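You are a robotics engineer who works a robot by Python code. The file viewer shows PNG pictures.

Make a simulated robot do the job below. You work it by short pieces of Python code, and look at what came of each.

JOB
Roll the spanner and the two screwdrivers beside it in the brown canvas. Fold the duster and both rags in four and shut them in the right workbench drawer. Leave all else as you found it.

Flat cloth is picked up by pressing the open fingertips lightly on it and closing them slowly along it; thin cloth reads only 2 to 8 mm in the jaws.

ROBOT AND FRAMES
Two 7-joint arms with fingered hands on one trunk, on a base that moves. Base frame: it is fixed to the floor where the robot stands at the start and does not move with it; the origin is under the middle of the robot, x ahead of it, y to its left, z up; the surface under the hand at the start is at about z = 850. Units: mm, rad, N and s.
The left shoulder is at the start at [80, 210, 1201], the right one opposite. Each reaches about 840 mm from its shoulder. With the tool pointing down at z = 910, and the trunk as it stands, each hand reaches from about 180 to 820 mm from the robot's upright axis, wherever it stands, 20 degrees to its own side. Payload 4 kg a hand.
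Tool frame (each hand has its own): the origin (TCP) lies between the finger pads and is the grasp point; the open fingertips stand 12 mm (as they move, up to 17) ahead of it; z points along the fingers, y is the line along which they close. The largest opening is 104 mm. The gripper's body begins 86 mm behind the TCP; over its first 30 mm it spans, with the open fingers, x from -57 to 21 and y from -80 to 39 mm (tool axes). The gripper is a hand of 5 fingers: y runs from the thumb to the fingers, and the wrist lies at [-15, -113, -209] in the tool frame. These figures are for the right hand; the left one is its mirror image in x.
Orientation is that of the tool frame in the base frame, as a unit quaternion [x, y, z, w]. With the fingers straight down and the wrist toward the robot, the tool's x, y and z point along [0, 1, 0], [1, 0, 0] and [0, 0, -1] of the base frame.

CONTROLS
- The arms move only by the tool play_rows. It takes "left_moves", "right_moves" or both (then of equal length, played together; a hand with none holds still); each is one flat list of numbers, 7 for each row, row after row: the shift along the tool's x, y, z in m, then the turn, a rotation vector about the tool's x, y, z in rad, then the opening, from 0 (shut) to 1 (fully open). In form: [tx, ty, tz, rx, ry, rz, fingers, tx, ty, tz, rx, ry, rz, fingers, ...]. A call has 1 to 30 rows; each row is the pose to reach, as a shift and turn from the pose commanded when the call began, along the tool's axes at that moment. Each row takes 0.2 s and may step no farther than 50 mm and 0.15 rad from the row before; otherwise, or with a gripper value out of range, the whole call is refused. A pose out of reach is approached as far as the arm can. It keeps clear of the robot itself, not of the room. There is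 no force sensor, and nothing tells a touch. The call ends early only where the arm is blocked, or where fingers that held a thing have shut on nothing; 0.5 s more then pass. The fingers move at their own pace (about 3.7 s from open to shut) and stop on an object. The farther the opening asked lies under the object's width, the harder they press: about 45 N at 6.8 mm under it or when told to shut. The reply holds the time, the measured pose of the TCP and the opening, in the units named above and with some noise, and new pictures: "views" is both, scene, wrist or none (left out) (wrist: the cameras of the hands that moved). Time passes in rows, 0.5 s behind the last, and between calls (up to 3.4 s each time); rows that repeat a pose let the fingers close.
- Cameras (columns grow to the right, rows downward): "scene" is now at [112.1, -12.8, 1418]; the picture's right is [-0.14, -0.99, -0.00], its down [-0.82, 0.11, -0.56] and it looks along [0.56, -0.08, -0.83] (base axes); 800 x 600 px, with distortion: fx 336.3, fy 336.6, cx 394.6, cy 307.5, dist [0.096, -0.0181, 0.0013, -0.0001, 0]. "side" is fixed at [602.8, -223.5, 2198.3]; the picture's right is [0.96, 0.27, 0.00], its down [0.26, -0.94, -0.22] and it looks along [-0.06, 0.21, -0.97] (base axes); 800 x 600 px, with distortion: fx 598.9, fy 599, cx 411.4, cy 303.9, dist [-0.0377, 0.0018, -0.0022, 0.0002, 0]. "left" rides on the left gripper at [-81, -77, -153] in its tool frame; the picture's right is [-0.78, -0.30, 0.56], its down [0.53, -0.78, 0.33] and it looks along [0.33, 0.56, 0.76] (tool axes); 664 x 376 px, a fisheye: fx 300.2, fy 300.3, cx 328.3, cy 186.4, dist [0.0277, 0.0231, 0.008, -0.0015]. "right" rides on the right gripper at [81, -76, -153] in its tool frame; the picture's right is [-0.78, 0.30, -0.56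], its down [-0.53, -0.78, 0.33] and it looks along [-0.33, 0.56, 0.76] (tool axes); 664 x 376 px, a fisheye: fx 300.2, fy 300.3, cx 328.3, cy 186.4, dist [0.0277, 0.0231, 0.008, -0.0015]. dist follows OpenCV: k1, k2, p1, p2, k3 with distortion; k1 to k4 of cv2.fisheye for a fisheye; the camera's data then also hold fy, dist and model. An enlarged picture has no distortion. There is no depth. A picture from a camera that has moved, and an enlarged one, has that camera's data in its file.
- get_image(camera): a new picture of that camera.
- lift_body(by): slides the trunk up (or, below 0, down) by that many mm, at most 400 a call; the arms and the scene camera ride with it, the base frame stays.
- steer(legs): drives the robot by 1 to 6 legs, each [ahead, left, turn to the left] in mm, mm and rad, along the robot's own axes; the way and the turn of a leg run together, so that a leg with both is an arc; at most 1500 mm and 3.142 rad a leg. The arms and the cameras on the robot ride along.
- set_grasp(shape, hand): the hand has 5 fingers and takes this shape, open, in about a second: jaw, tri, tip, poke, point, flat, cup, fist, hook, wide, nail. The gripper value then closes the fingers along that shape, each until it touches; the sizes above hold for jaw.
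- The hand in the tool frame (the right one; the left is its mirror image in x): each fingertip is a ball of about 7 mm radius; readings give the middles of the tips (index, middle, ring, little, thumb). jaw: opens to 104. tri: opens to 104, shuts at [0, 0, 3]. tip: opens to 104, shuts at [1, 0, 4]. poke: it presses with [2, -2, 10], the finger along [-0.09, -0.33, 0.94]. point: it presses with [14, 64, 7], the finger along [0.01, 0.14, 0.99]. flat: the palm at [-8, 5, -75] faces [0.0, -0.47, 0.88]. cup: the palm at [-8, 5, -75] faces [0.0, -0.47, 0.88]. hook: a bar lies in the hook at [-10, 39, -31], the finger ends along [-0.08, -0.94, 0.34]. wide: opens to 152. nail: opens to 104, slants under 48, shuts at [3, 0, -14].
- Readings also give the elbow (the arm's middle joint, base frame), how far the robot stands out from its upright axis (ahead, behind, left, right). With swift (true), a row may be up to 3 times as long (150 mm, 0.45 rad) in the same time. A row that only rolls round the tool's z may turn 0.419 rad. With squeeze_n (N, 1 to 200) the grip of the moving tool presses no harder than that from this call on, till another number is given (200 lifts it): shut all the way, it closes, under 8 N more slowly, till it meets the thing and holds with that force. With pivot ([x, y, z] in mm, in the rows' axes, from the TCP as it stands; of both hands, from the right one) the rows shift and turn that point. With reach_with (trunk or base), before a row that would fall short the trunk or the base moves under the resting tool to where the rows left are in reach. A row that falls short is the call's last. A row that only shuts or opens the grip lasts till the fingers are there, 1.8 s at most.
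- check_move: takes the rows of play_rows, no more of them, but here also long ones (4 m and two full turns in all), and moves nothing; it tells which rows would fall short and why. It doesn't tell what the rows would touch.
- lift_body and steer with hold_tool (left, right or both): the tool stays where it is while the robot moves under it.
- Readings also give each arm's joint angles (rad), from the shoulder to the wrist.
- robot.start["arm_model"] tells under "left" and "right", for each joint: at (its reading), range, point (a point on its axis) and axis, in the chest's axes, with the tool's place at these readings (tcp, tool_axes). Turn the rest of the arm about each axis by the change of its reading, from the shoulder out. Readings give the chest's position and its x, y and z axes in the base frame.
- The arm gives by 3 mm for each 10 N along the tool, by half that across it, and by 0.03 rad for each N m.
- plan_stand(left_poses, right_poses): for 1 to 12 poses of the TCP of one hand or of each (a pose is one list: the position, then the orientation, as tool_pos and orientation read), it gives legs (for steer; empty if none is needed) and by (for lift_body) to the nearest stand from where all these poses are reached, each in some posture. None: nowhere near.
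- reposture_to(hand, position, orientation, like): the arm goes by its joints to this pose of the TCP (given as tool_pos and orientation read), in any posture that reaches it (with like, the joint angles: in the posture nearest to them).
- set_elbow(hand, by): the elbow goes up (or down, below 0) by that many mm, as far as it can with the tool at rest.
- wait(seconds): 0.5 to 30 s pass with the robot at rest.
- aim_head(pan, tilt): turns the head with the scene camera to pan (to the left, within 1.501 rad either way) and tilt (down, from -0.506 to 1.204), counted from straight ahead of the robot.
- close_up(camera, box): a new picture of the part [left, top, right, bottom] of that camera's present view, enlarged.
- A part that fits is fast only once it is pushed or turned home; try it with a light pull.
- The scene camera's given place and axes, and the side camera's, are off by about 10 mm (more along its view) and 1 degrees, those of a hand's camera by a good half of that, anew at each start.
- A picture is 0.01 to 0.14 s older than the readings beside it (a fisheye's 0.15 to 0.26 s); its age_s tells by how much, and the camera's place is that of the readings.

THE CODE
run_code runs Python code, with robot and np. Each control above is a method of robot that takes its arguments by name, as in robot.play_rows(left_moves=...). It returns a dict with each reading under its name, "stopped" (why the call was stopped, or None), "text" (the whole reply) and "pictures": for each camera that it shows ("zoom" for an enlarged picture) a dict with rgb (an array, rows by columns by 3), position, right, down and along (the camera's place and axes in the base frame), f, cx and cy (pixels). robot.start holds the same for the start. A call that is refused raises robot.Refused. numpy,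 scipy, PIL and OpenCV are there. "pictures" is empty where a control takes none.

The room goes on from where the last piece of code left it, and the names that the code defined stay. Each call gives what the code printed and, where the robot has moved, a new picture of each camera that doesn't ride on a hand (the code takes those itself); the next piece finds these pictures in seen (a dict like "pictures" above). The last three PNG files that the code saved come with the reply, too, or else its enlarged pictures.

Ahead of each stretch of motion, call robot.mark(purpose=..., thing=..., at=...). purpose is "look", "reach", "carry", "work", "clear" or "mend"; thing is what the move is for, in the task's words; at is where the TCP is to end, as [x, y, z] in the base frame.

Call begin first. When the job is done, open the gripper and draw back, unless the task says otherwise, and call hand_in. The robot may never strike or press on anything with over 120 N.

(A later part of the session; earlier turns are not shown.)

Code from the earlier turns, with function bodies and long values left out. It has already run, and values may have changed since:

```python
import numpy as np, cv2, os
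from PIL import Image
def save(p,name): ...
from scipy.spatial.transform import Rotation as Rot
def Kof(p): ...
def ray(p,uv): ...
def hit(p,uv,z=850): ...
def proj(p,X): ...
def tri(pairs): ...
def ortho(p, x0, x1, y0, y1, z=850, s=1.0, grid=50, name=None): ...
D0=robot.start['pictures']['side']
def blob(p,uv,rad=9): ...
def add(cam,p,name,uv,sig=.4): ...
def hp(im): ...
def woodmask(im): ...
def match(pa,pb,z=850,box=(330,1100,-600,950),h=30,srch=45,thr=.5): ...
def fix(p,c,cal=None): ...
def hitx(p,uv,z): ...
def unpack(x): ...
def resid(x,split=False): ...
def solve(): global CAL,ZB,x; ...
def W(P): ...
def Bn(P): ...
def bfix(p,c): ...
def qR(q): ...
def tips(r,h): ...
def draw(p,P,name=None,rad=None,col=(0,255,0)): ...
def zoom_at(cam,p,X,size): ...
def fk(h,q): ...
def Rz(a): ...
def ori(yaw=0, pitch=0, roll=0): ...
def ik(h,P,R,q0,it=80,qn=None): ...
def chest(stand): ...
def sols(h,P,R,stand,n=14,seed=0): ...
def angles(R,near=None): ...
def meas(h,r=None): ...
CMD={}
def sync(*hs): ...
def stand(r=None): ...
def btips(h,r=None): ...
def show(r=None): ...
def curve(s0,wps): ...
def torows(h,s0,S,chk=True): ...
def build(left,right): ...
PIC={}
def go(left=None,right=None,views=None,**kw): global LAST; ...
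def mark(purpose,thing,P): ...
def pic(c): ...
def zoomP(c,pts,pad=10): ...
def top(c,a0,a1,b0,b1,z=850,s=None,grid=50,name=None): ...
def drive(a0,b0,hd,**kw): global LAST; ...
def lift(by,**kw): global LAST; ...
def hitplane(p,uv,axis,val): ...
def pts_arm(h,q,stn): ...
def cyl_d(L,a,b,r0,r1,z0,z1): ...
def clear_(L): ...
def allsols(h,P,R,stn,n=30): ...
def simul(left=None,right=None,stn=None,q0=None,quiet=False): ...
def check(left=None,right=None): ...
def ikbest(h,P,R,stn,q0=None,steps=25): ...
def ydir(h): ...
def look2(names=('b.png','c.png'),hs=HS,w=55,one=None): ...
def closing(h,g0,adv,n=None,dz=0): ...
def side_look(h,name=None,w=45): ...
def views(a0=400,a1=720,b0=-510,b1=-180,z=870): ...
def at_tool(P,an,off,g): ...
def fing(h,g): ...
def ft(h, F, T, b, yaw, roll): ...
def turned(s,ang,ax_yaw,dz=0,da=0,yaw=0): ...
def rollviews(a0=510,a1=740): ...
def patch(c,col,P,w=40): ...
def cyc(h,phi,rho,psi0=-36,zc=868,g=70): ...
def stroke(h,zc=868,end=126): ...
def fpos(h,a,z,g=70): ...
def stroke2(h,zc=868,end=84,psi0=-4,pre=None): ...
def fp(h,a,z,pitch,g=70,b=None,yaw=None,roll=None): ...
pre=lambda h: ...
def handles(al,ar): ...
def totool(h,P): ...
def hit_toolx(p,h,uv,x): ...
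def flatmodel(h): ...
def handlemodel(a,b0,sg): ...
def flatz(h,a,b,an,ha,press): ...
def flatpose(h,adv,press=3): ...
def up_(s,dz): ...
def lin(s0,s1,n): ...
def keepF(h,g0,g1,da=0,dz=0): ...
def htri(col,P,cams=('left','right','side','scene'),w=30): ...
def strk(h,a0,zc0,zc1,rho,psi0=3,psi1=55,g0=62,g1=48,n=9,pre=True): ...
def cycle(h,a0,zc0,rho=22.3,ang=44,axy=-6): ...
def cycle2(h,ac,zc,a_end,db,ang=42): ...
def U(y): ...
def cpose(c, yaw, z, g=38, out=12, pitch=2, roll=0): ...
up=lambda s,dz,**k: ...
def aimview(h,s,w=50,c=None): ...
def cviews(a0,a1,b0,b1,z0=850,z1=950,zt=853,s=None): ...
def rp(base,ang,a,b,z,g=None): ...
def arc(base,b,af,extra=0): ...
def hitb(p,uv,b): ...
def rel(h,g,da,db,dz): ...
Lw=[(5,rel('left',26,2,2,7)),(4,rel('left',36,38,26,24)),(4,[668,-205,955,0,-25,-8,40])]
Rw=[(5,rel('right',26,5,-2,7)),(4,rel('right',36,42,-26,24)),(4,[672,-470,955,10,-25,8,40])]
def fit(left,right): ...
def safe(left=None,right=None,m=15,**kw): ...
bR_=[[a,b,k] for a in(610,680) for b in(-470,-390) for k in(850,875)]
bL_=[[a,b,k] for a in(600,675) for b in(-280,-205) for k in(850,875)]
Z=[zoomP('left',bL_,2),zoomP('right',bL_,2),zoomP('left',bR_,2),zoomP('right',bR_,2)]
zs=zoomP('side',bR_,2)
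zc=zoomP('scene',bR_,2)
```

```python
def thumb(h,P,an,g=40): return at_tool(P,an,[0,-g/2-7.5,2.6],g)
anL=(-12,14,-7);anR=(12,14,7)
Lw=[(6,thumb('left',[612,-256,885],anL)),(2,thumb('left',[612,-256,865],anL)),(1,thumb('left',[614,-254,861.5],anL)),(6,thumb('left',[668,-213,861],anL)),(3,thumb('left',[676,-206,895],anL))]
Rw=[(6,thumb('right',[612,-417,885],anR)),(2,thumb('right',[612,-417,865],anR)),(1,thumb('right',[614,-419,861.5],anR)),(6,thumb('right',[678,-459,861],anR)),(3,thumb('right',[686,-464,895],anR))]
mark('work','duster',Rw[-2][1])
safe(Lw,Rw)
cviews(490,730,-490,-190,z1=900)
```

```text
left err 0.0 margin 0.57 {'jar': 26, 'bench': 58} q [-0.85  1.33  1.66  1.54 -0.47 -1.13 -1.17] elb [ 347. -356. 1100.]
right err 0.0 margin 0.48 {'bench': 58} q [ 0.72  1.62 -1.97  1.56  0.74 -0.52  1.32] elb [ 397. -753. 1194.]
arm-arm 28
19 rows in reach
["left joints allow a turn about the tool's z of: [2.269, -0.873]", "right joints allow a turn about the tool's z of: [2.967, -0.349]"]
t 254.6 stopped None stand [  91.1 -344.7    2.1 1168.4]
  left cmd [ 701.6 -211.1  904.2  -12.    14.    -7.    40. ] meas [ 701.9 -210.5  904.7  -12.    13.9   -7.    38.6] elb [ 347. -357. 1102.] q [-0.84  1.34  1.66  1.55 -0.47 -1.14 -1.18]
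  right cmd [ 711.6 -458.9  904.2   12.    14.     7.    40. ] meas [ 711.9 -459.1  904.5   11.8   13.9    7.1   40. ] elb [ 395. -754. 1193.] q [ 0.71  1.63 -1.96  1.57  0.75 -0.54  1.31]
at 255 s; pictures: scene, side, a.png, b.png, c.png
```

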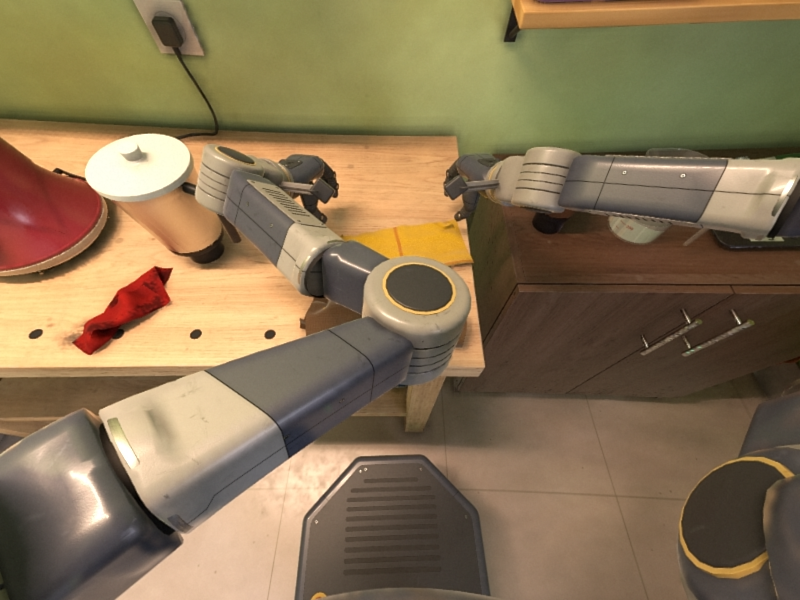

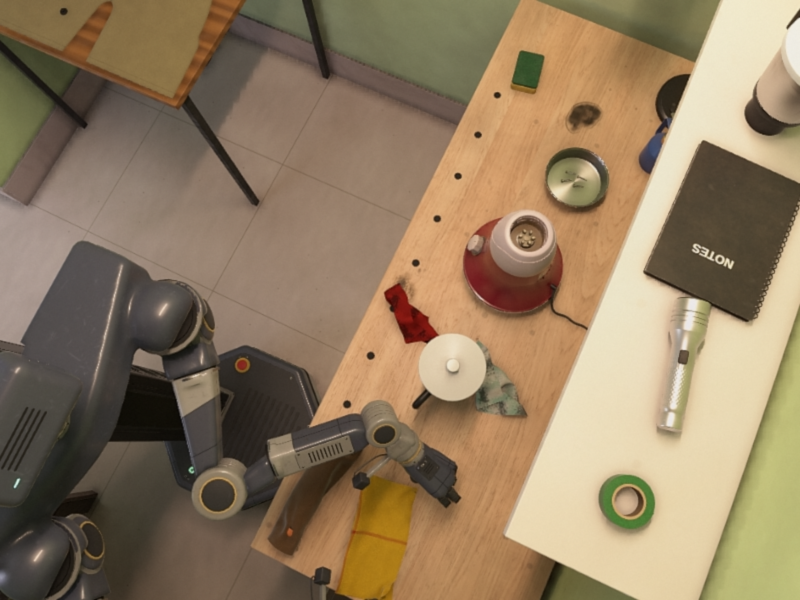

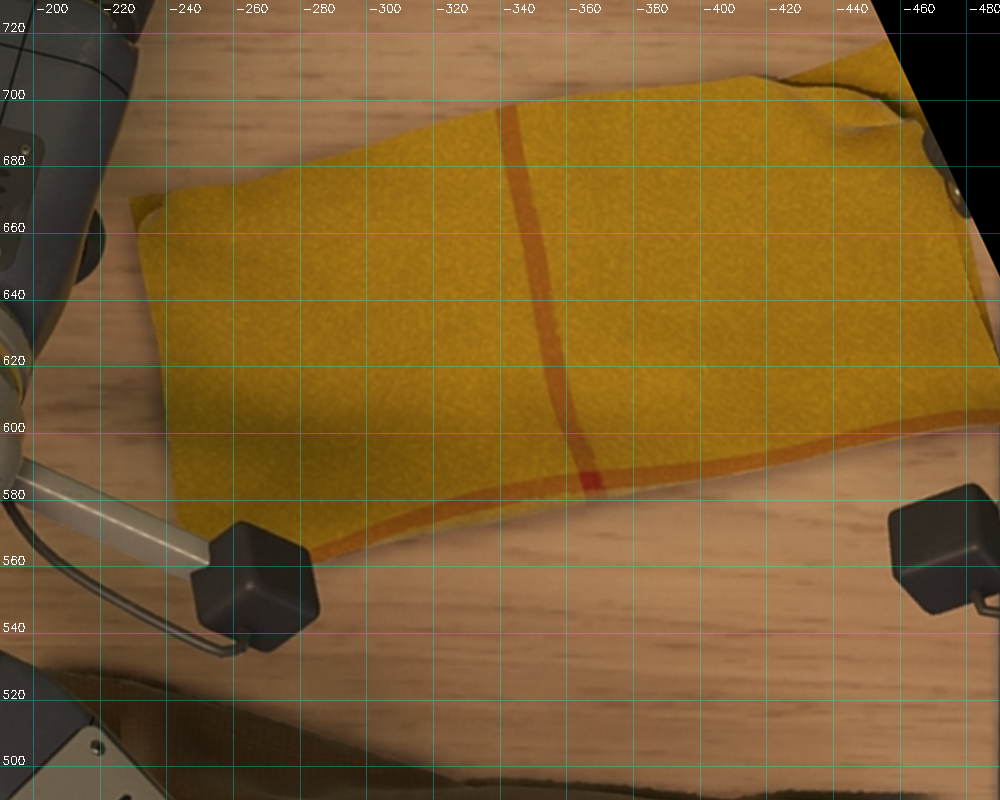

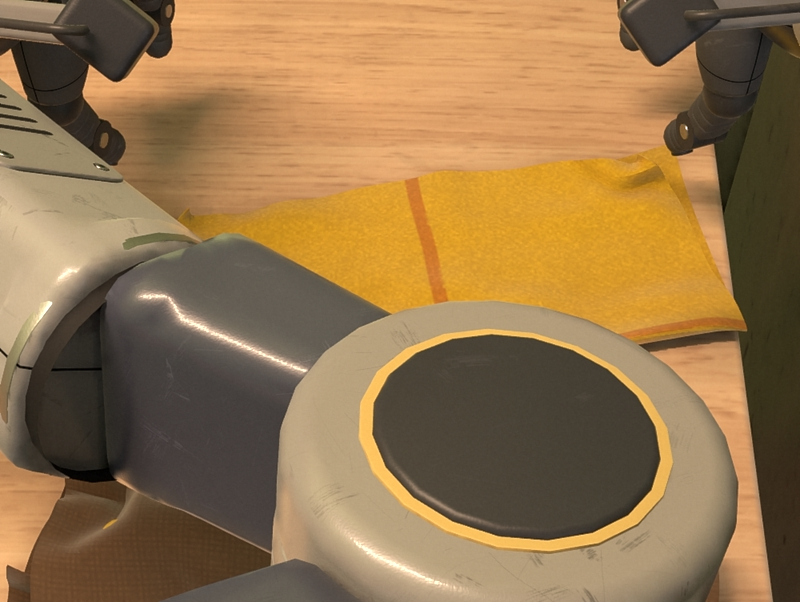

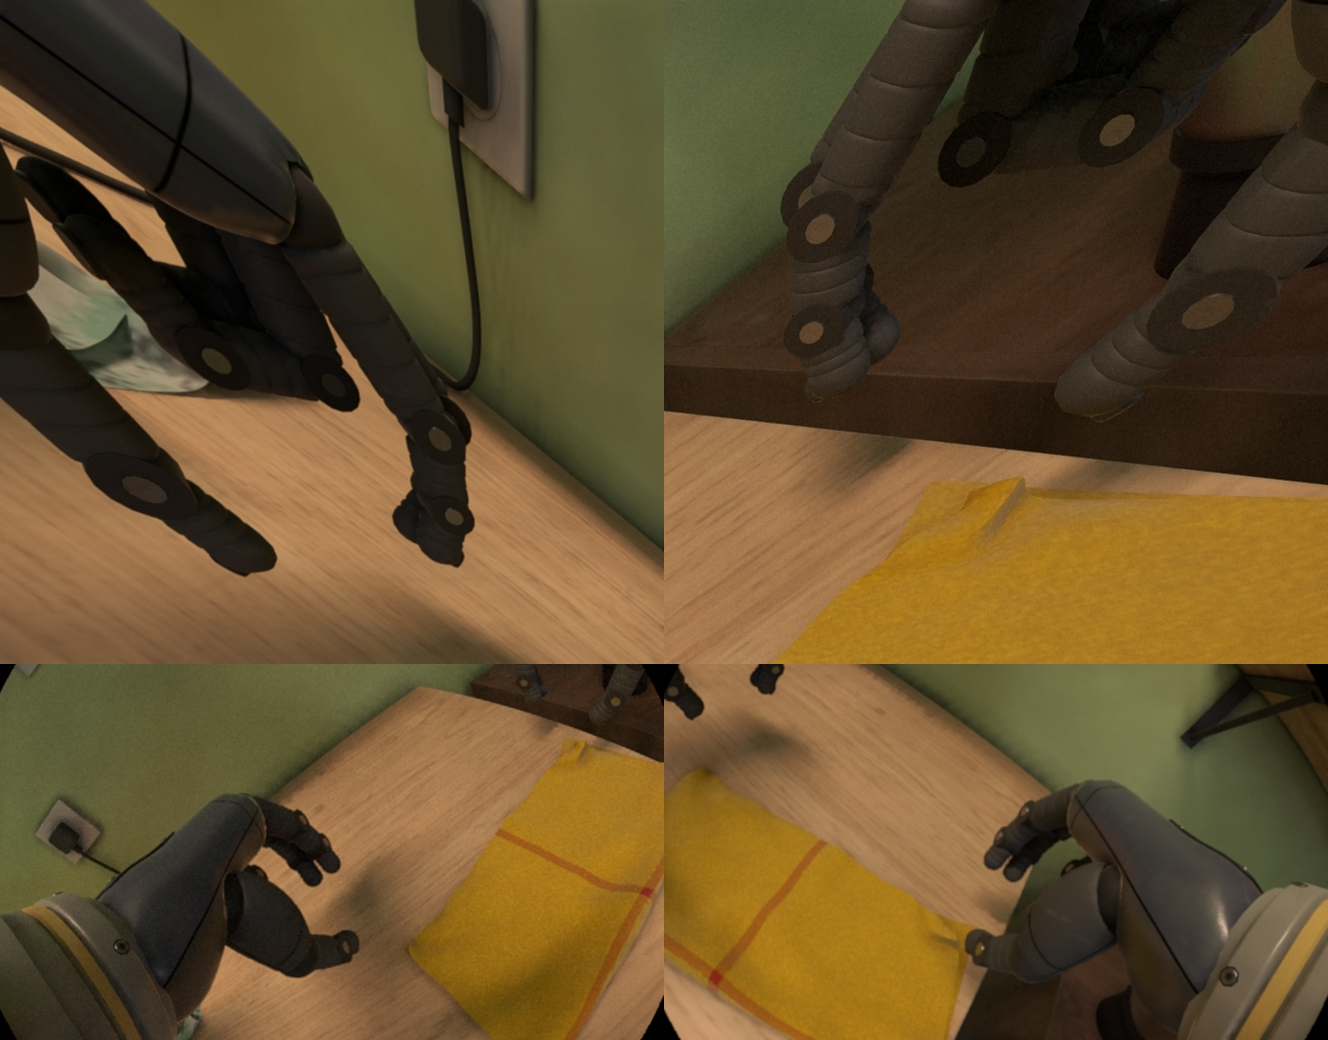

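```python
ps=pic('scene');pl=pic('left');pr=pic('right')
zc=bfix(robot.close_up(camera='scene',box=[440,100,760,340])['pictures']['zoom'],'scene');save(zc,'a.png')
Image.fromarray(np.hstack([pl['rgb'],pr['rgb']])).save('b.png')
zr=zoomP('right',[[a,b,k] for a in(600,900) for b in(-520,-800) for k in(750,950)],2);save(zr,'c.png')
print(D0.keys() if isinstance(D0,dict) else type(D0)); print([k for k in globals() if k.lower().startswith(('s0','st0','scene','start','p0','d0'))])
```

```text
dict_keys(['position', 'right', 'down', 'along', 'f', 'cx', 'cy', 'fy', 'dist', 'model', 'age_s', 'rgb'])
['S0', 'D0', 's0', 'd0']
at 255 s; pictures: a.png, b.png, c.png
```

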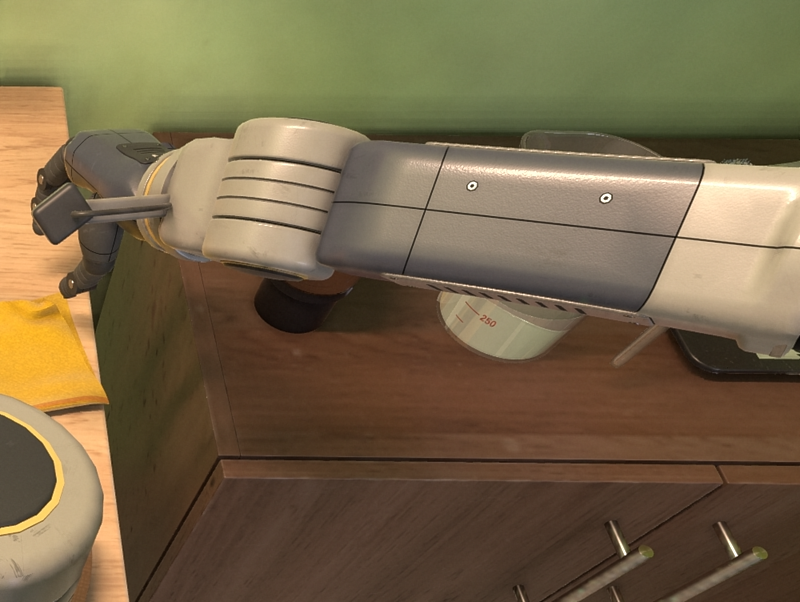

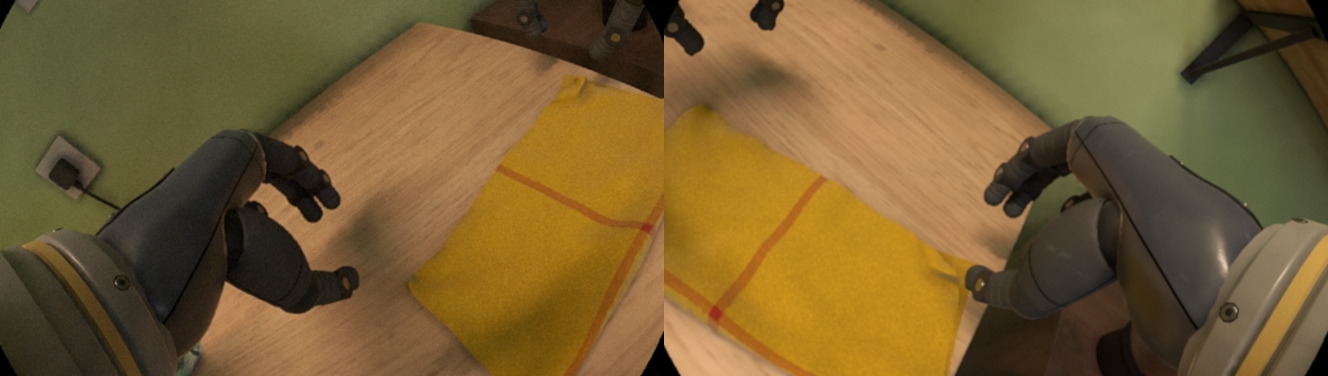

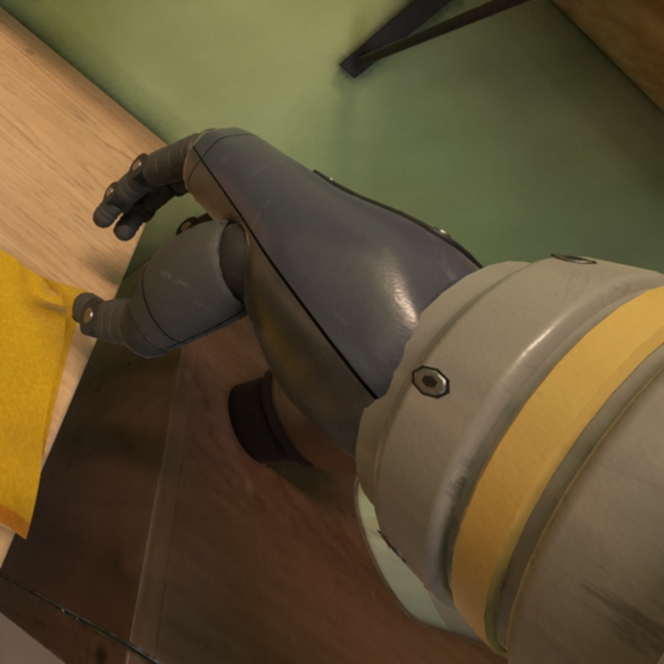

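```python
X,e=tri([(zc,(219,458)),(zr,(131,638))]);print(X,e)
zt=X[2]
print('cup base',hit(ps,(546,222),zt),'back corner',hit(ps,(492,156),zt),'jug base',hit(ps,(633,222),zt))
c=hit(ps,(546,222),zt)[0]
for z in(860,880,900,920,940,960): print(z,hit(ps,(568,186),z),hit(ps,(541,186),z),'jugtop',hit(ps,(683,172),z))
```

```text
[ 598.9 -597.6  792.9] [2.2, 2.2]
cup base [[ 766.6 -687.7  792.9]] back corner [[ 995.6 -595.2  792.9]] jug base [[ 763.7 -874.2  792.9]]
860 [[ 804.2 -713.7  860. ]] [[ 805.5 -657.8  860. ]] jugtop [[ 839.3 -956.6  860. ]]
880 [[ 781.  -699.3  880. ]] [[ 782.2 -645.5  880. ]] jugtop [[ 814.8 -932.7  880. ]]
900 [[ 757.8 -684.8  900. ]] [[ 759.  -633.2  900. ]] jugtop [[ 790.3 -908.8  900. ]]
920 [[ 734.7 -670.3  920. ]] [[ 735.8 -620.9  920. ]] jugtop [[ 765.7 -884.9  920. ]]
940 [[ 711.5 -655.9  940. ]] [[ 712.6 -608.6  940. ]] jugtop [[ 741.2 -861.   940. ]]
960 [[ 688.3 -641.4  960. ]] [[ 689.4 -596.3  960. ]] jugtop [[ 716.7 -837.1  960. ]]
at 255 s; pictures: none, as the robot has not moved
```

```python
def clear_(L):
    def box(L,a0,a1,b0,b1,z0,z1):
        d=np.stack([np.maximum(np.maximum(a0-L[:,0],L[:,0]-a1),0),np.maximum(np.maximum(b0-L[:,1],L[:,1]-b1),0),np.maximum(np.maximum(z0-L[:,2],L[:,2]-z1),0)],1)
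        return (np.linalg.norm(d,axis=1)-L[:,3]).min()
    o={'mixer':min(cyl_d(L,661,314,118,82,850,940),cyl_d(L,661,314,82,58,940,1095)),
       'jar':min(cyl_d(L,630,17,45,66,850,1040),cyl_d(L,630,17,15,15,1040,1060),cyl_d(L,598,-72,14,14,900,1020)),
       'cup':cyl_d(L,766,-688,35,54,793,912),'jug':cyl_d(L,764,-878,52,78,793,932),'cab':box(L,599,1003,-1600,-596,0,793),
       'wall':(1003-L[:,0]-L[:,3]).min(),'shelf':(np.hypot(np.maximum(770-L[:,0],0),np.maximum(1385-L[:,2],0))-L[:,3]).min(),
       'bench':box(L[:-9],400,1000,-488,1012,800,850),'roll':box(L[:-9],430,530,-465,-170,850,892)}
    return o
top('side',400,620,10,220,z=855,s=4,grid=20,name='a.png')
top('side',620,860,-60,160,z=855,s=4,grid=20,name='b.png')
zz=zoomP('scene',[[a,b,k] for a in(410,600) for b in(30,190) for k in(850,890)],2);save(zz,'c.png')
```

```text
at 255 s; pictures: a.png, b.png, c.png
```

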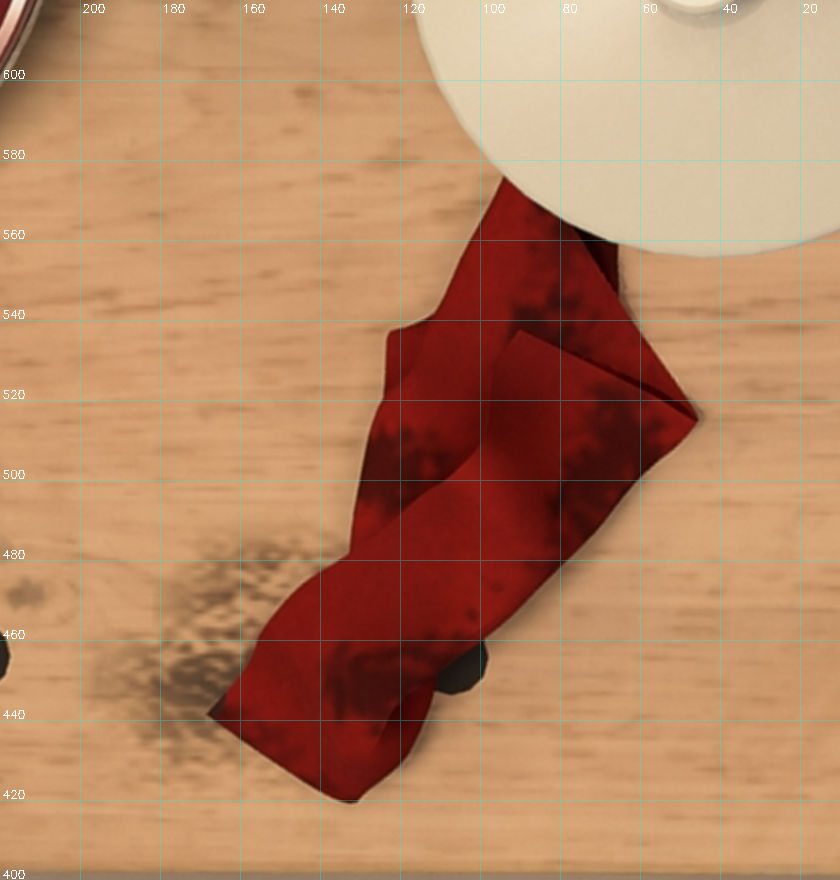

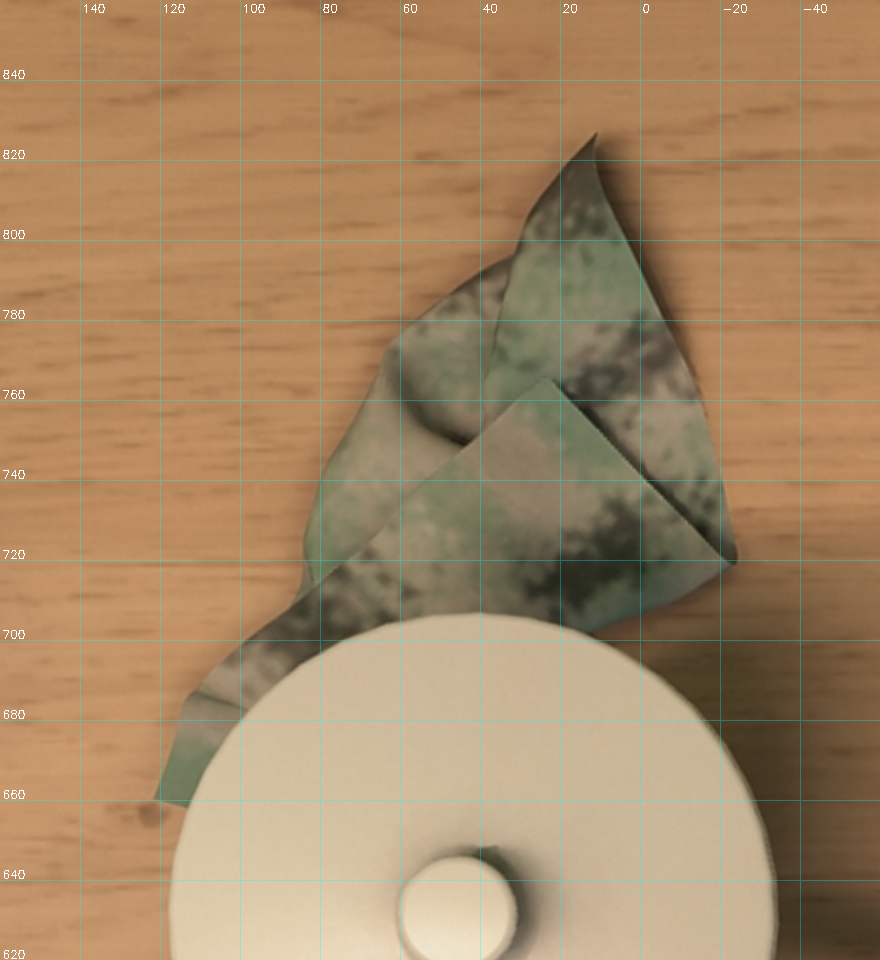

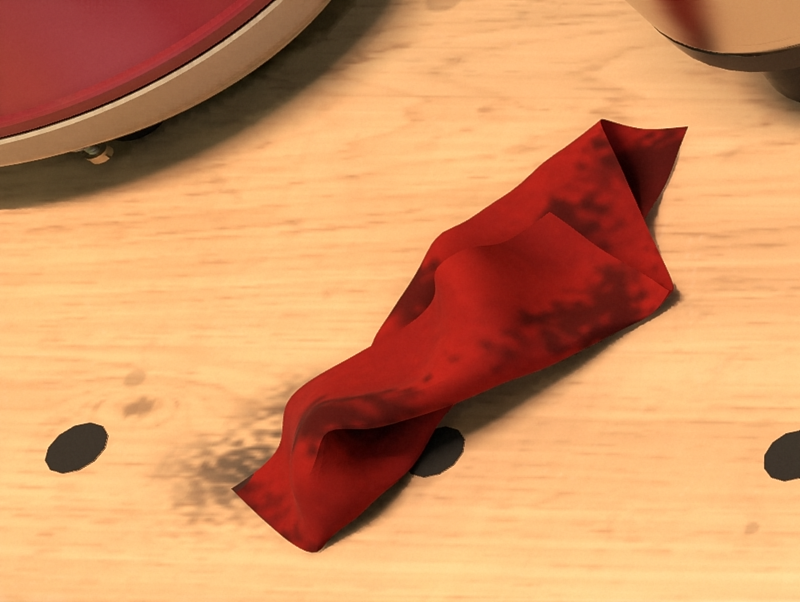

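```python
def fing_at(h,F,an,g): return at_tool(F,an,[(2.5 if h=='left' else -2.5),g/2+7.3,3.8],g)
anP=(88,33,0)
pre=fing_at('right',[657,-454,885],anP,36)
Lw=[(4,[640,-235,985,-12,8,-5,40]),(5,[480,-170,1020,-8,4,0,40]),(4,[430,-50,1010,0,2,0,40])]
Rw=[(4,[690,-475,925,35,18,5,38]),(5,[665,-478,905,70,28,1,36]),(4,pre)]
Lw,Rw=fit(Lw,Rw);simul(Lw,Rw);check(Lw,Rw)
R=ori(*anP);print(np.round(pre),(pre[:3]+R@[0,-25.5,2.5]).round())
```

```text
left err 0.0 margin 0.16 {'jar': 41, 'bench': 108} q [-0.68  1.68  1.34  2.39 -1.14 -1.76 -1.68] elb [ 389. -324. 1198.]
right err 0.0 margin 0.05 {'cup': 41, 'jug': 99, 'cab': 99, 'bench': 65, 'roll': 110} q [ 0.56  1.55 -2.52  0.81  0.5   1.31  0.97] elb [ 431. -710. 1179.]
arm-arm 41
13 rows in reach
[ 654. -477.  874.   88.   33.    0.   36.] [ 653. -497.  858.]
at 255 s; pictures: scene, side
```

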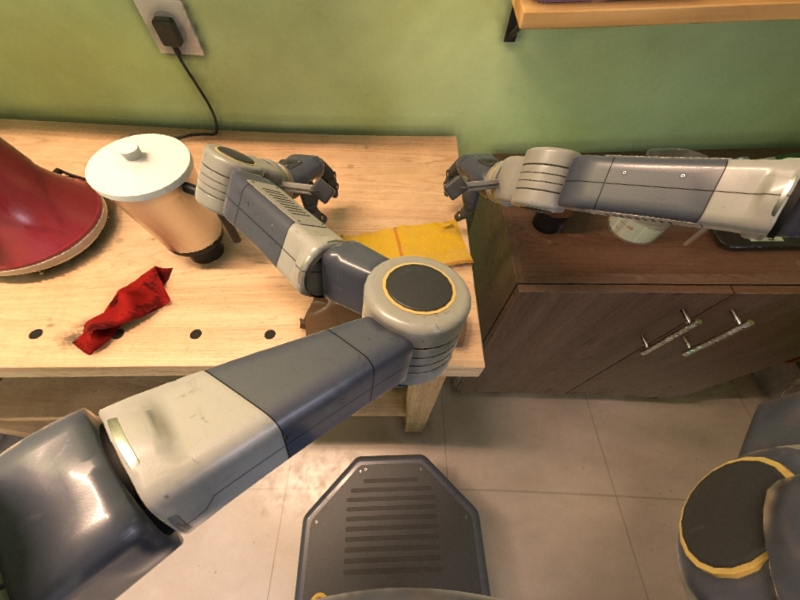

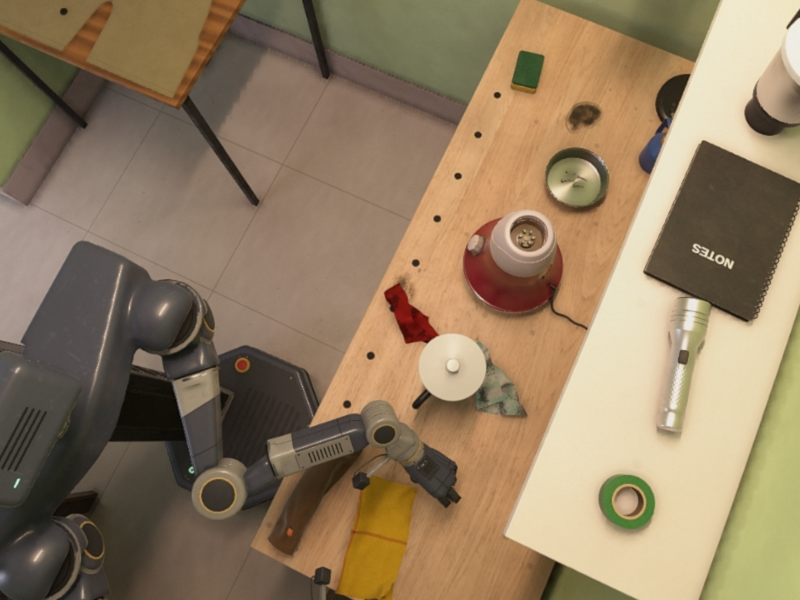

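```python
st=stand()
for an in((88,33,0),(70,33,8),(60,30,12)):
  for P in([655,-490,855],):
    print(an)
    for x in sols('right',P,ori(*an),st,n=20)[::3]:
        L=pts_arm('right',x[1],st);print(' ',x[0],x[1],x[2],{k:int(v) for k,v in clear_(L).items() if v<80})
    e=turned(list(P)+list(an)+[0],72,101);print('end',np.round(e))
    for x in sols('right',[617,-258,882],ori(*e[3:6]),st,n=20)[::4]:
        L=pts_arm('right',x[1],st);print(' ',x[0],x[1],x[2],{k:int(v) for k,v in clear_(L).items() if v<80})
```

```text
(88, 33, 0)
  0.52 [ 0.69  1.01 -1.11  0.73  2.11 -1.49 -1.7 ] [ 364. -715. 1001.] {'cup': 26, 'cab': 78, 'bench': 53}
  0.48 [ 0.66  0.97 -0.99  0.73  1.99 -1.52 -1.68] [ 363. -704.  991.] {'cup': 25, 'cab': 77, 'bench': 48}
  0.45 [ 0.64  0.94 -0.89  0.73  1.91 -1.56 -1.67] [ 362. -696.  983.] {'cup': 24, 'cab': 76, 'bench': 48}
  0.43 [ 0.61  0.92 -0.81  0.73  1.84 -1.58 -1.66] [ 362. -688.  977.] {'cup': 24, 'cab': 78, 'bench': 47}
  0.41 [ 0.6   0.91 -0.74  0.73  1.78 -1.6  -1.66] [ 363. -683.  973.] {'cup': 25, 'cab': 76, 'bench': 50}
  0.39 [ 0.58  0.9  -0.7   0.73  1.75 -1.61 -1.65] [ 363. -678.  971.] {'cup': 25, 'cab': 78, 'bench': 48}
  0.21 [ 0.36  0.83 -0.07  0.73  1.27 -1.79 -1.67] [ 374. -618.  952.] {'cup': 25, 'cab': 78, 'bench': 49}
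end [ 655. -490.  855.   87.  -38.  -16.    0.]
  0.64 [-0.2   1.52 -1.72  0.91  1.42 -1.34 -0.5 ] [ 473. -500. 1158.] {'bench': 41, 'roll': 50}
  0.6 [-0.19  1.46 -1.58  0.91  1.29 -1.41 -0.52] [ 471. -502. 1136.] {'bench': 45, 'roll': 54}
  0.53 [-0.2   1.38 -1.43  0.91  1.14 -1.48 -0.55] [ 467. -501. 1110.] {'bench': 42, 'roll': 50}
  0.47 [-0.21  1.31 -1.27  0.91  0.99 -1.54 -0.58] [ 461. -497. 1087.] {'bench': 44, 'roll': 54}
  0.37 [-0.27  1.2  -1.    0.91  0.73 -1.64 -0.66] [ 444. -483. 1050.] {'bench': 45, 'roll': 53}
(70, 33, 8)
  0.73 [ 0.85  0.95 -1.24  0.95  2.14 -1.24 -1.46] [ 328. -737.  989.] {'cup': 44, 'cab': 77, 'bench': 48}
  0.65 [ 0.78  0.84 -0.95  0.95  1.88 -1.35 -1.41] [ 325. -708.  960.] {'cup': 44, 'cab': 76, 'bench': 50}
  0.63 [ 0.76  0.82 -0.9   0.95  1.84 -1.37 -1.4 ] [ 325. -702.  956.] {'cup': 45, 'cab': 77, 'bench': 47}
  0.59 [ 0.87  1.01 -1.37  0.95  2.27 -1.19 -1.5 ] [ 332. -749. 1006.] {'cup': 44, 'cab': 76, 'bench': 49}
  0.56 [ 0.68  0.77 -0.69  0.95  1.68 -1.45 -1.39] [ 326. -679.  942.] {'cup': 44, 'cab': 77, 'bench': 49}
  0.54 [ 0.67  0.76 -0.66  0.95  1.66 -1.46 -1.38] [ 327. -675.  941.] {'cup': 44, 'cab': 77, 'bench': 49}
  0.3 [ 0.31  0.69  0.1   0.95  1.17 -1.71 -1.42] [ 346. -595.  925.] {'cup': 45, 'cab': 77, 'bench': 48}
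end [ 655. -490.  855.   71.  -31.  -27.    0.]
  0.65 [-0.13  1.44 -1.61  1.1   1.09 -1.35 -0.16] [ 473. -521. 1131.] {'bench': 44, 'roll': 55}
  0.6 [-0.14  1.56 -1.8   1.1   1.27 -1.24 -0.12] [ 475. -515. 1172.] {'bench': 46, 'roll': 58}
  0.56 [-0.13  1.33 -1.42  1.1   0.91 -1.45 -0.23] [ 466. -520. 1094.] {'bench': 47, 'roll': 59}
  0.49 [-0.16  1.24 -1.27  1.1   0.77 -1.51 -0.29] [ 457. -515. 1067.] {'bench': 45, 'roll': 55}
  0.41 [-0.21  1.13 -1.05  1.1   0.57 -1.59 -0.38] [ 440. -502. 1031.] {'bench': 46, 'roll': 57}
(60, 30, 12)
  0.85 [ 0.92  0.9  -1.25  1.09  2.02 -1.12 -1.26] [ 309. -741.  979.] {'cup': 60, 'bench': 45}
  0.78 [ 0.86  0.8  -1.03  1.09  1.82 -1.22 -1.22] [ 307. -715.  954.] {'cup': 60, 'cab': 79, 'bench': 45}
  0.74 [ 0.94  0.95 -1.35  1.09  2.12 -1.07 -1.28] [ 312. -752.  992.] {'cup': 60, 'bench': 45}
  0.7 [ 0.79  0.74 -0.83  1.09  1.68 -1.31 -1.2 ] [ 307. -692.  938.] {'cup': 59, 'bench': 51}
  0.67 [ 0.76  0.72 -0.76  1.09  1.63 -1.34 -1.2 ] [ 308. -683.  933.] {'cup': 58, 'bench': 51}
  0.63 [ 0.7   0.69 -0.65  1.09  1.56 -1.38 -1.2 ] [ 309. -670.  927.] {'cup': 60, 'bench': 49}
  0.63 [ 0.71  0.69 -0.67  1.09  1.56 -1.37 -1.2 ] [ 309. -672.  928.] {'cup': 59, 'bench': 46}
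end [ 655. -490.  855.   61.  -28.  -33.    0.]
  0.68 [-0.15  1.49 -1.72  1.15  1.04 -1.33  0.07] [ 474. -514. 1148.] {'bench': 46, 'roll': 57}
  0.59 [-0.14  1.38 -1.56  1.15  0.89 -1.42  0.01] [ 470. -518. 1113.] {'bench': 43, 'roll': 55}
  0.55 [-0.14  1.33 -1.48  1.15  0.82 -1.46 -0.02] [ 467. -517. 1097.] {'bench': 43, 'roll': 55}
  0.47 [-0.17  1.21 -1.28  1.15  0.63 -1.54 -0.12] [ 453. -512. 1058.] {'bench': 45, 'roll': 55}
  0.37 [-0.28  1.02 -0.89  1.15  0.29 -1.64 -0.31] [ 417. -487. 1001.] {'bench': 46, 'roll': 57}
at 255 s; pictures: none, as the robot has not moved
```

```python
anP=(72,33,0)
pre=fing_at('right',[657,-454,882],anP,36)
mark('reach','duster',pre)
LAST=robot.set_elbow(hand='right',by=-170);show()
Lw=[(4,[640,-235,985,-12,8,-5,40]),(5,[485,-170,1020,-8,2,0,40]),(4,[450,-60,1010,0,0,0,40])]
Rw=[(4,[690,-475,920,33,20,5,38]),(5,[660,-478,895,62,30,1,36]),(4,pre)]
Lw,Rw=fit(Lw,Rw);simul(Lw,Rw);check(Lw,Rw)
```

```text
t 256.2 stopped None stand [  91.1 -344.5    2.1 1168.7]
  left cmd [ 701.6 -211.1  904.2  -12.    14.    -7.    40. ] meas [ 701.9 -210.8  904.5  -12.    13.9   -7.    38.6] elb [ 347. -357. 1102.] q [-0.84  1.34  1.66  1.55 -0.47 -1.14 -1.18]
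  right cmd [ 711.6 -458.9  904.2   12.    14.     7.    40. ] meas [ 711.6 -459.3  904.    11.7   13.8    7.    40. ] elb [ 355. -744. 1027.] q [ 0.78  1.09 -1.41  1.57  0.67 -0.9   0.69]
left err 0.0 margin 0.23 {'jar': 40, 'bench': 108} q [-0.76  1.66  1.33  2.32 -1.15 -1.69 -1.55] elb [ 373. -342. 1192.]
right err 0.0 margin 0.79 {'cup': 78, 'cab': 100, 'bench': 61, 'roll': 98} q [ 0.95  0.92 -1.3   1.18  2.07 -1.09 -1.42] elb [ 304. -748.  983.]
arm-arm 45
13 rows in reach
at 256 s; pictures: scene, side
```

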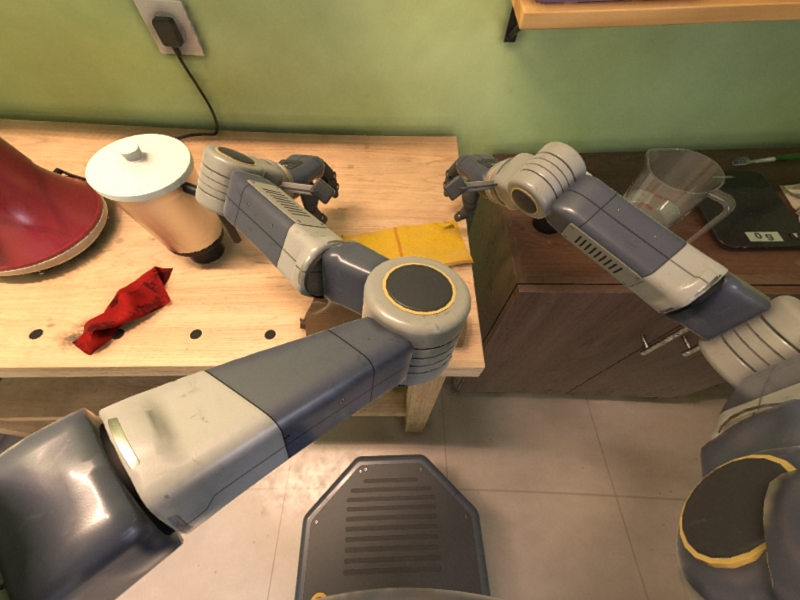

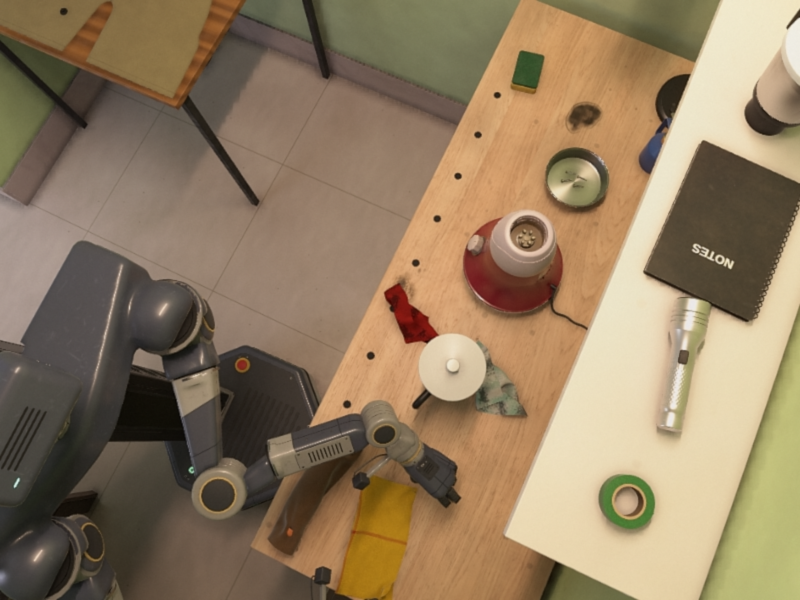

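```python
Lw=[(4,[640,-235,985,-12,8,-5,40]),(4,[505,-175,1015,-8,0,0,40]),(4,[465,-30,1010,5,-2,0,40]),(5,[460,125,975,10,0,0,40])]
Rw=[(4,[690,-475,920,33,20,5,38]),(4,[668,-478,902,55,27,2,36]),(4,[653,-477,882,68,32,0,36]),(5,pre)]
safe(Lw,Rw)
cviews(520,760,-510,-200,z1=900)
```

```text
left err 0.0 margin 0.31 {'jar': 40, 'bench': 108} q [-0.06  1.64  1.56  1.92 -1.   -1.65 -1.7 ] elb [ 459. -158. 1190.]
right err 0.0 margin 0.8 {'cup': 78, 'cab': 100, 'bench': 61, 'roll': 98} q [ 0.95  0.91 -1.3   1.18  2.06 -1.1  -1.42] elb [ 304. -748.  982.]
arm-arm 53
17 rows in reach
["left joints allow a turn about the tool's z of: [1.92, -4.014]", "right joints allow a turn about the tool's z of: [0.698, -1.92]"]
t 260.1 stopped None stand [  90.2 -343.9    2.1 1167.3]
  left cmd [460. 125. 975.  10.  -0.   0.  40.] meas [459.9 126.  975.8  10.   -0.2  -0.2  38.6] elb [ 459. -155. 1189.] q [-0.04  1.64  1.55  1.92 -1.01 -1.66 -1.7 ]
  right cmd [ 647.4 -475.4  871.4   72.    33.     0.    36. ] meas [ 647.7 -476.1  874.3   71.8   32.9   -0.2   35.4] elb [ 301. -746.  978.] q [ 0.95  0.91 -1.26  1.2   2.02 -1.1  -1.4 ]
Traceback (most recent call last):
  File "code125", line 4, in <module>
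    cviews(520,760,-510,-200,z1=900)
    ~~~~~~^^^^^^^^^^^^^^^^^^^^^^^^^^
  File "code103", line 5, in cviews
    Image.fromarray(np.vstack([np.hstack([side_look('left',w=50),side_look('right',w=50)]),np.hstack([pic('left')['rgb'],pic('right')['rgb']])])).save('c.png')
                                          ~~~~~~~~~^^^^^^^^^^^^^
  File "code50", line 6, in side_look
    z=zoomP(o,[c+[i,j,k] for i in(-w,w) for j in(-20,20) for k in(-12,25)],3)
  File "code14", line 81, in zoomP
    return bfix(robot.close_up(camera=c,box=box)['pictures']['zoom'],c)
                ~~~~~~~~~~~~~~^^^^^^^^^^^^^^^^^^
Refused: -24 is not a number from 0 to 376
at 260 s; pictures: scene, side, a.png, b.png
```

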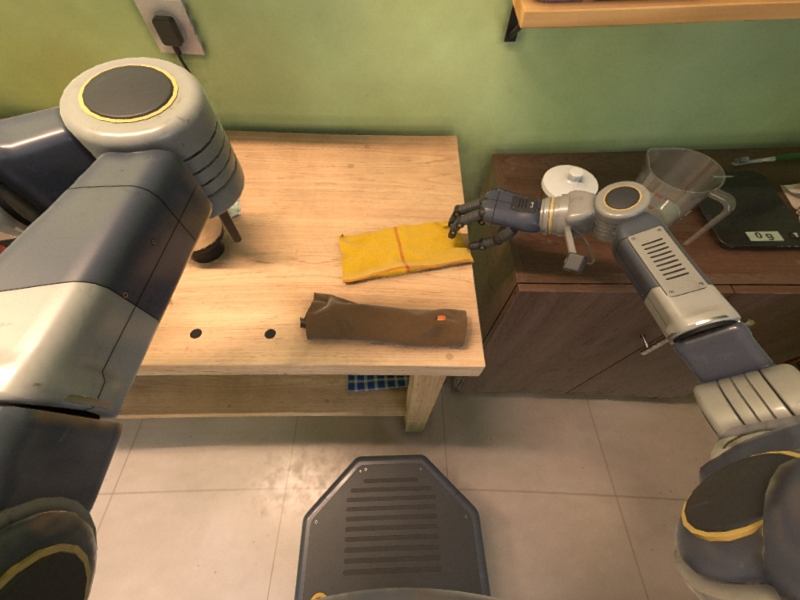

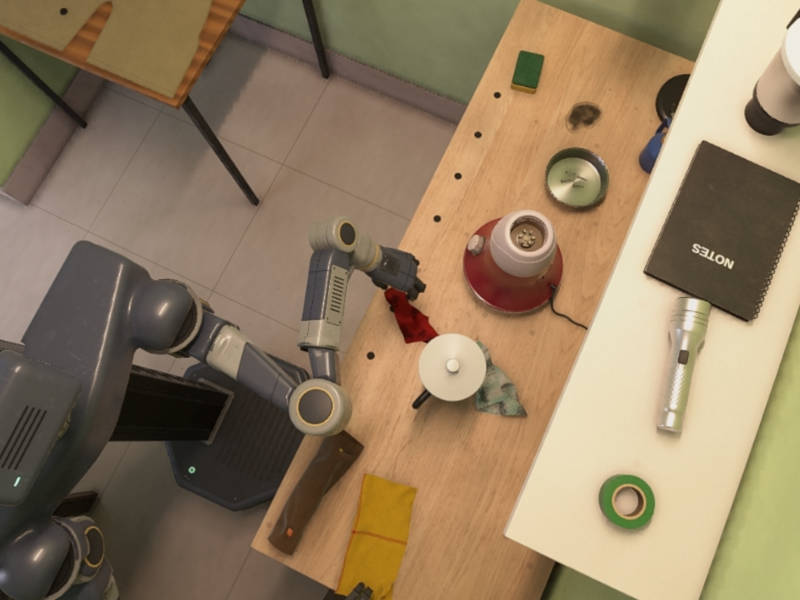

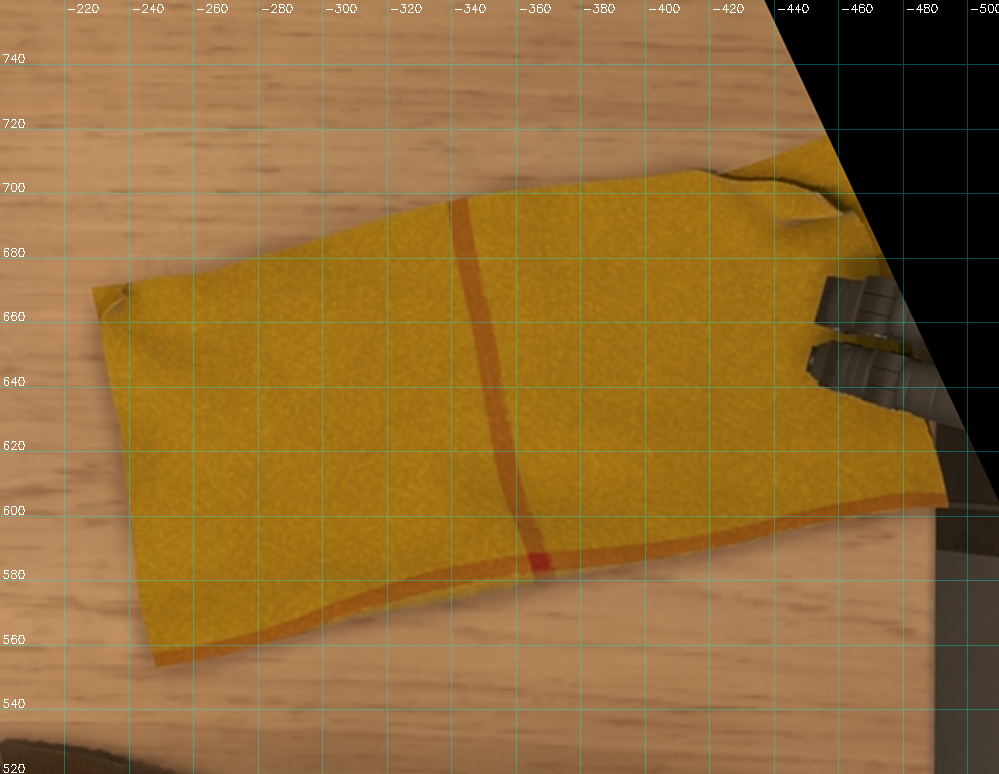

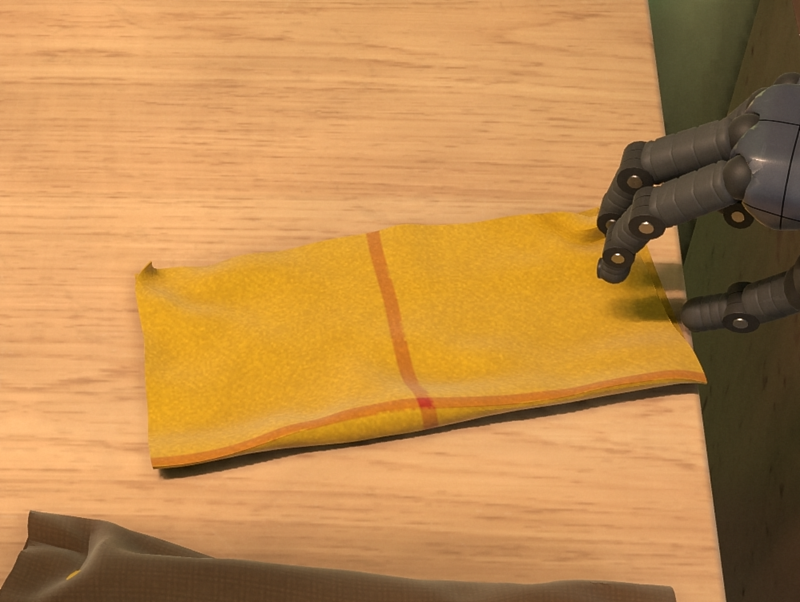

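```python
F0=np.array([655,-446.]);F1=np.array([662,-486.])
Rw=[(4,fing_at('right',[656,-450,884],anP,60)),(3,fing_at('right',[*F0,865],anP,62)),(2,fing_at('right',[*F0,859.7],anP,62)),(5,fing_at('right',[*F1,859.7],anP,58))]
for n_,s in Rw: print(np.round(s),(s[:3]+ori(*s[3:6])@[0,-s[6]/2-7.5,2.5]).round())
mark('reach','duster',Rw[-1][1])
safe(None,Rw)
print(btips('right')[[0,1,4]])
def one(h,a0,a1,b0,b1,z0=850,z1=900,zt=853,w=55):
    top('side',a0,a1,b0,b1,z=zt,s=min(1000/(b1-b0),900/(a1-a0)),grid=20,name='a.png')
    zz=zoomP('scene',[[a,b,k] for a in(a0,a1) for b in(b0,b1) for k in(z0,z1)],2);save(zz,'b.png');PIC['sz']=zz
    T=btips(h);c=T[[0,1,4]].mean(0);z=zoomP(h,[c+[i,j,k] for i in(-w,w) for j in(-w,w) for k in(-20,15)],5);PIC[h+'z']=z
    Image.fromarray(np.hstack([z['rgb'],np.vstack([pic(h)['rgb'],np.zeros((z['rgb'].shape[0]-376,664,3),np.uint8)])])).save('c.png')
one('right',520,760,-550,-240)
```

```text
[ 643. -481.  867.   72.   33.    0.   60.] [ 634. -510.  844.]
[ 642. -478.  847.   72.   33.    0.   62.] [ 632. -507.  824.]
[ 642. -478.  842.   72.   33.    0.   62.] [ 632. -507.  819.]
[ 650. -516.  843.   72.   33.    0.   58.] [ 641. -544.  821.]
left err 0 margin 0.34 {'jar': 101} q [-0.04  1.64  1.55  1.92 -1.01 -1.66 -1.7 ] elb [ 459. -152. 1189.]
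right err 0.0 margin 0.79 {'cup': 52, 'jug': 102, 'cab': 52, 'bench': 32, 'roll': 86} q [ 0.96  0.89 -1.24  1.03  2.07 -1.21 -1.55] elb [ 300. -743.  975.]
arm-arm 307
14 rows in reach
["right joints allow a turn about the tool's z of: [0.873, -1.571]"]
t 263.4 stopped None stand [  90.8 -343.7    2.1 1168.2]
  left cmd [460. 125. 975.  10.  -0.   0.  40.] meas [460.2 125.9 975.8  10.   -0.2  -0.1  38.6] elb [ 459. -155. 1189.] q [-0.05  1.64  1.55  1.92 -1.01 -1.66 -1.7 ]
  right cmd [ 649.6 -516.1  843.1   72.    33.     0.    58. ] meas [ 649.8 -515.5  843.2   71.8   32.8   -0.1   59.9] elb [ 297. -744.  973.] q [ 0.96  0.88 -1.23  1.05  2.05 -1.2  -1.54]
[[ 652.49 -481.84  858.93]
 [ 669.12 -487.29  859.46]
 [ 640.28 -543.31  821.07]]
at 263 s; pictures: scene, side, a.png, b.png, c.png
```

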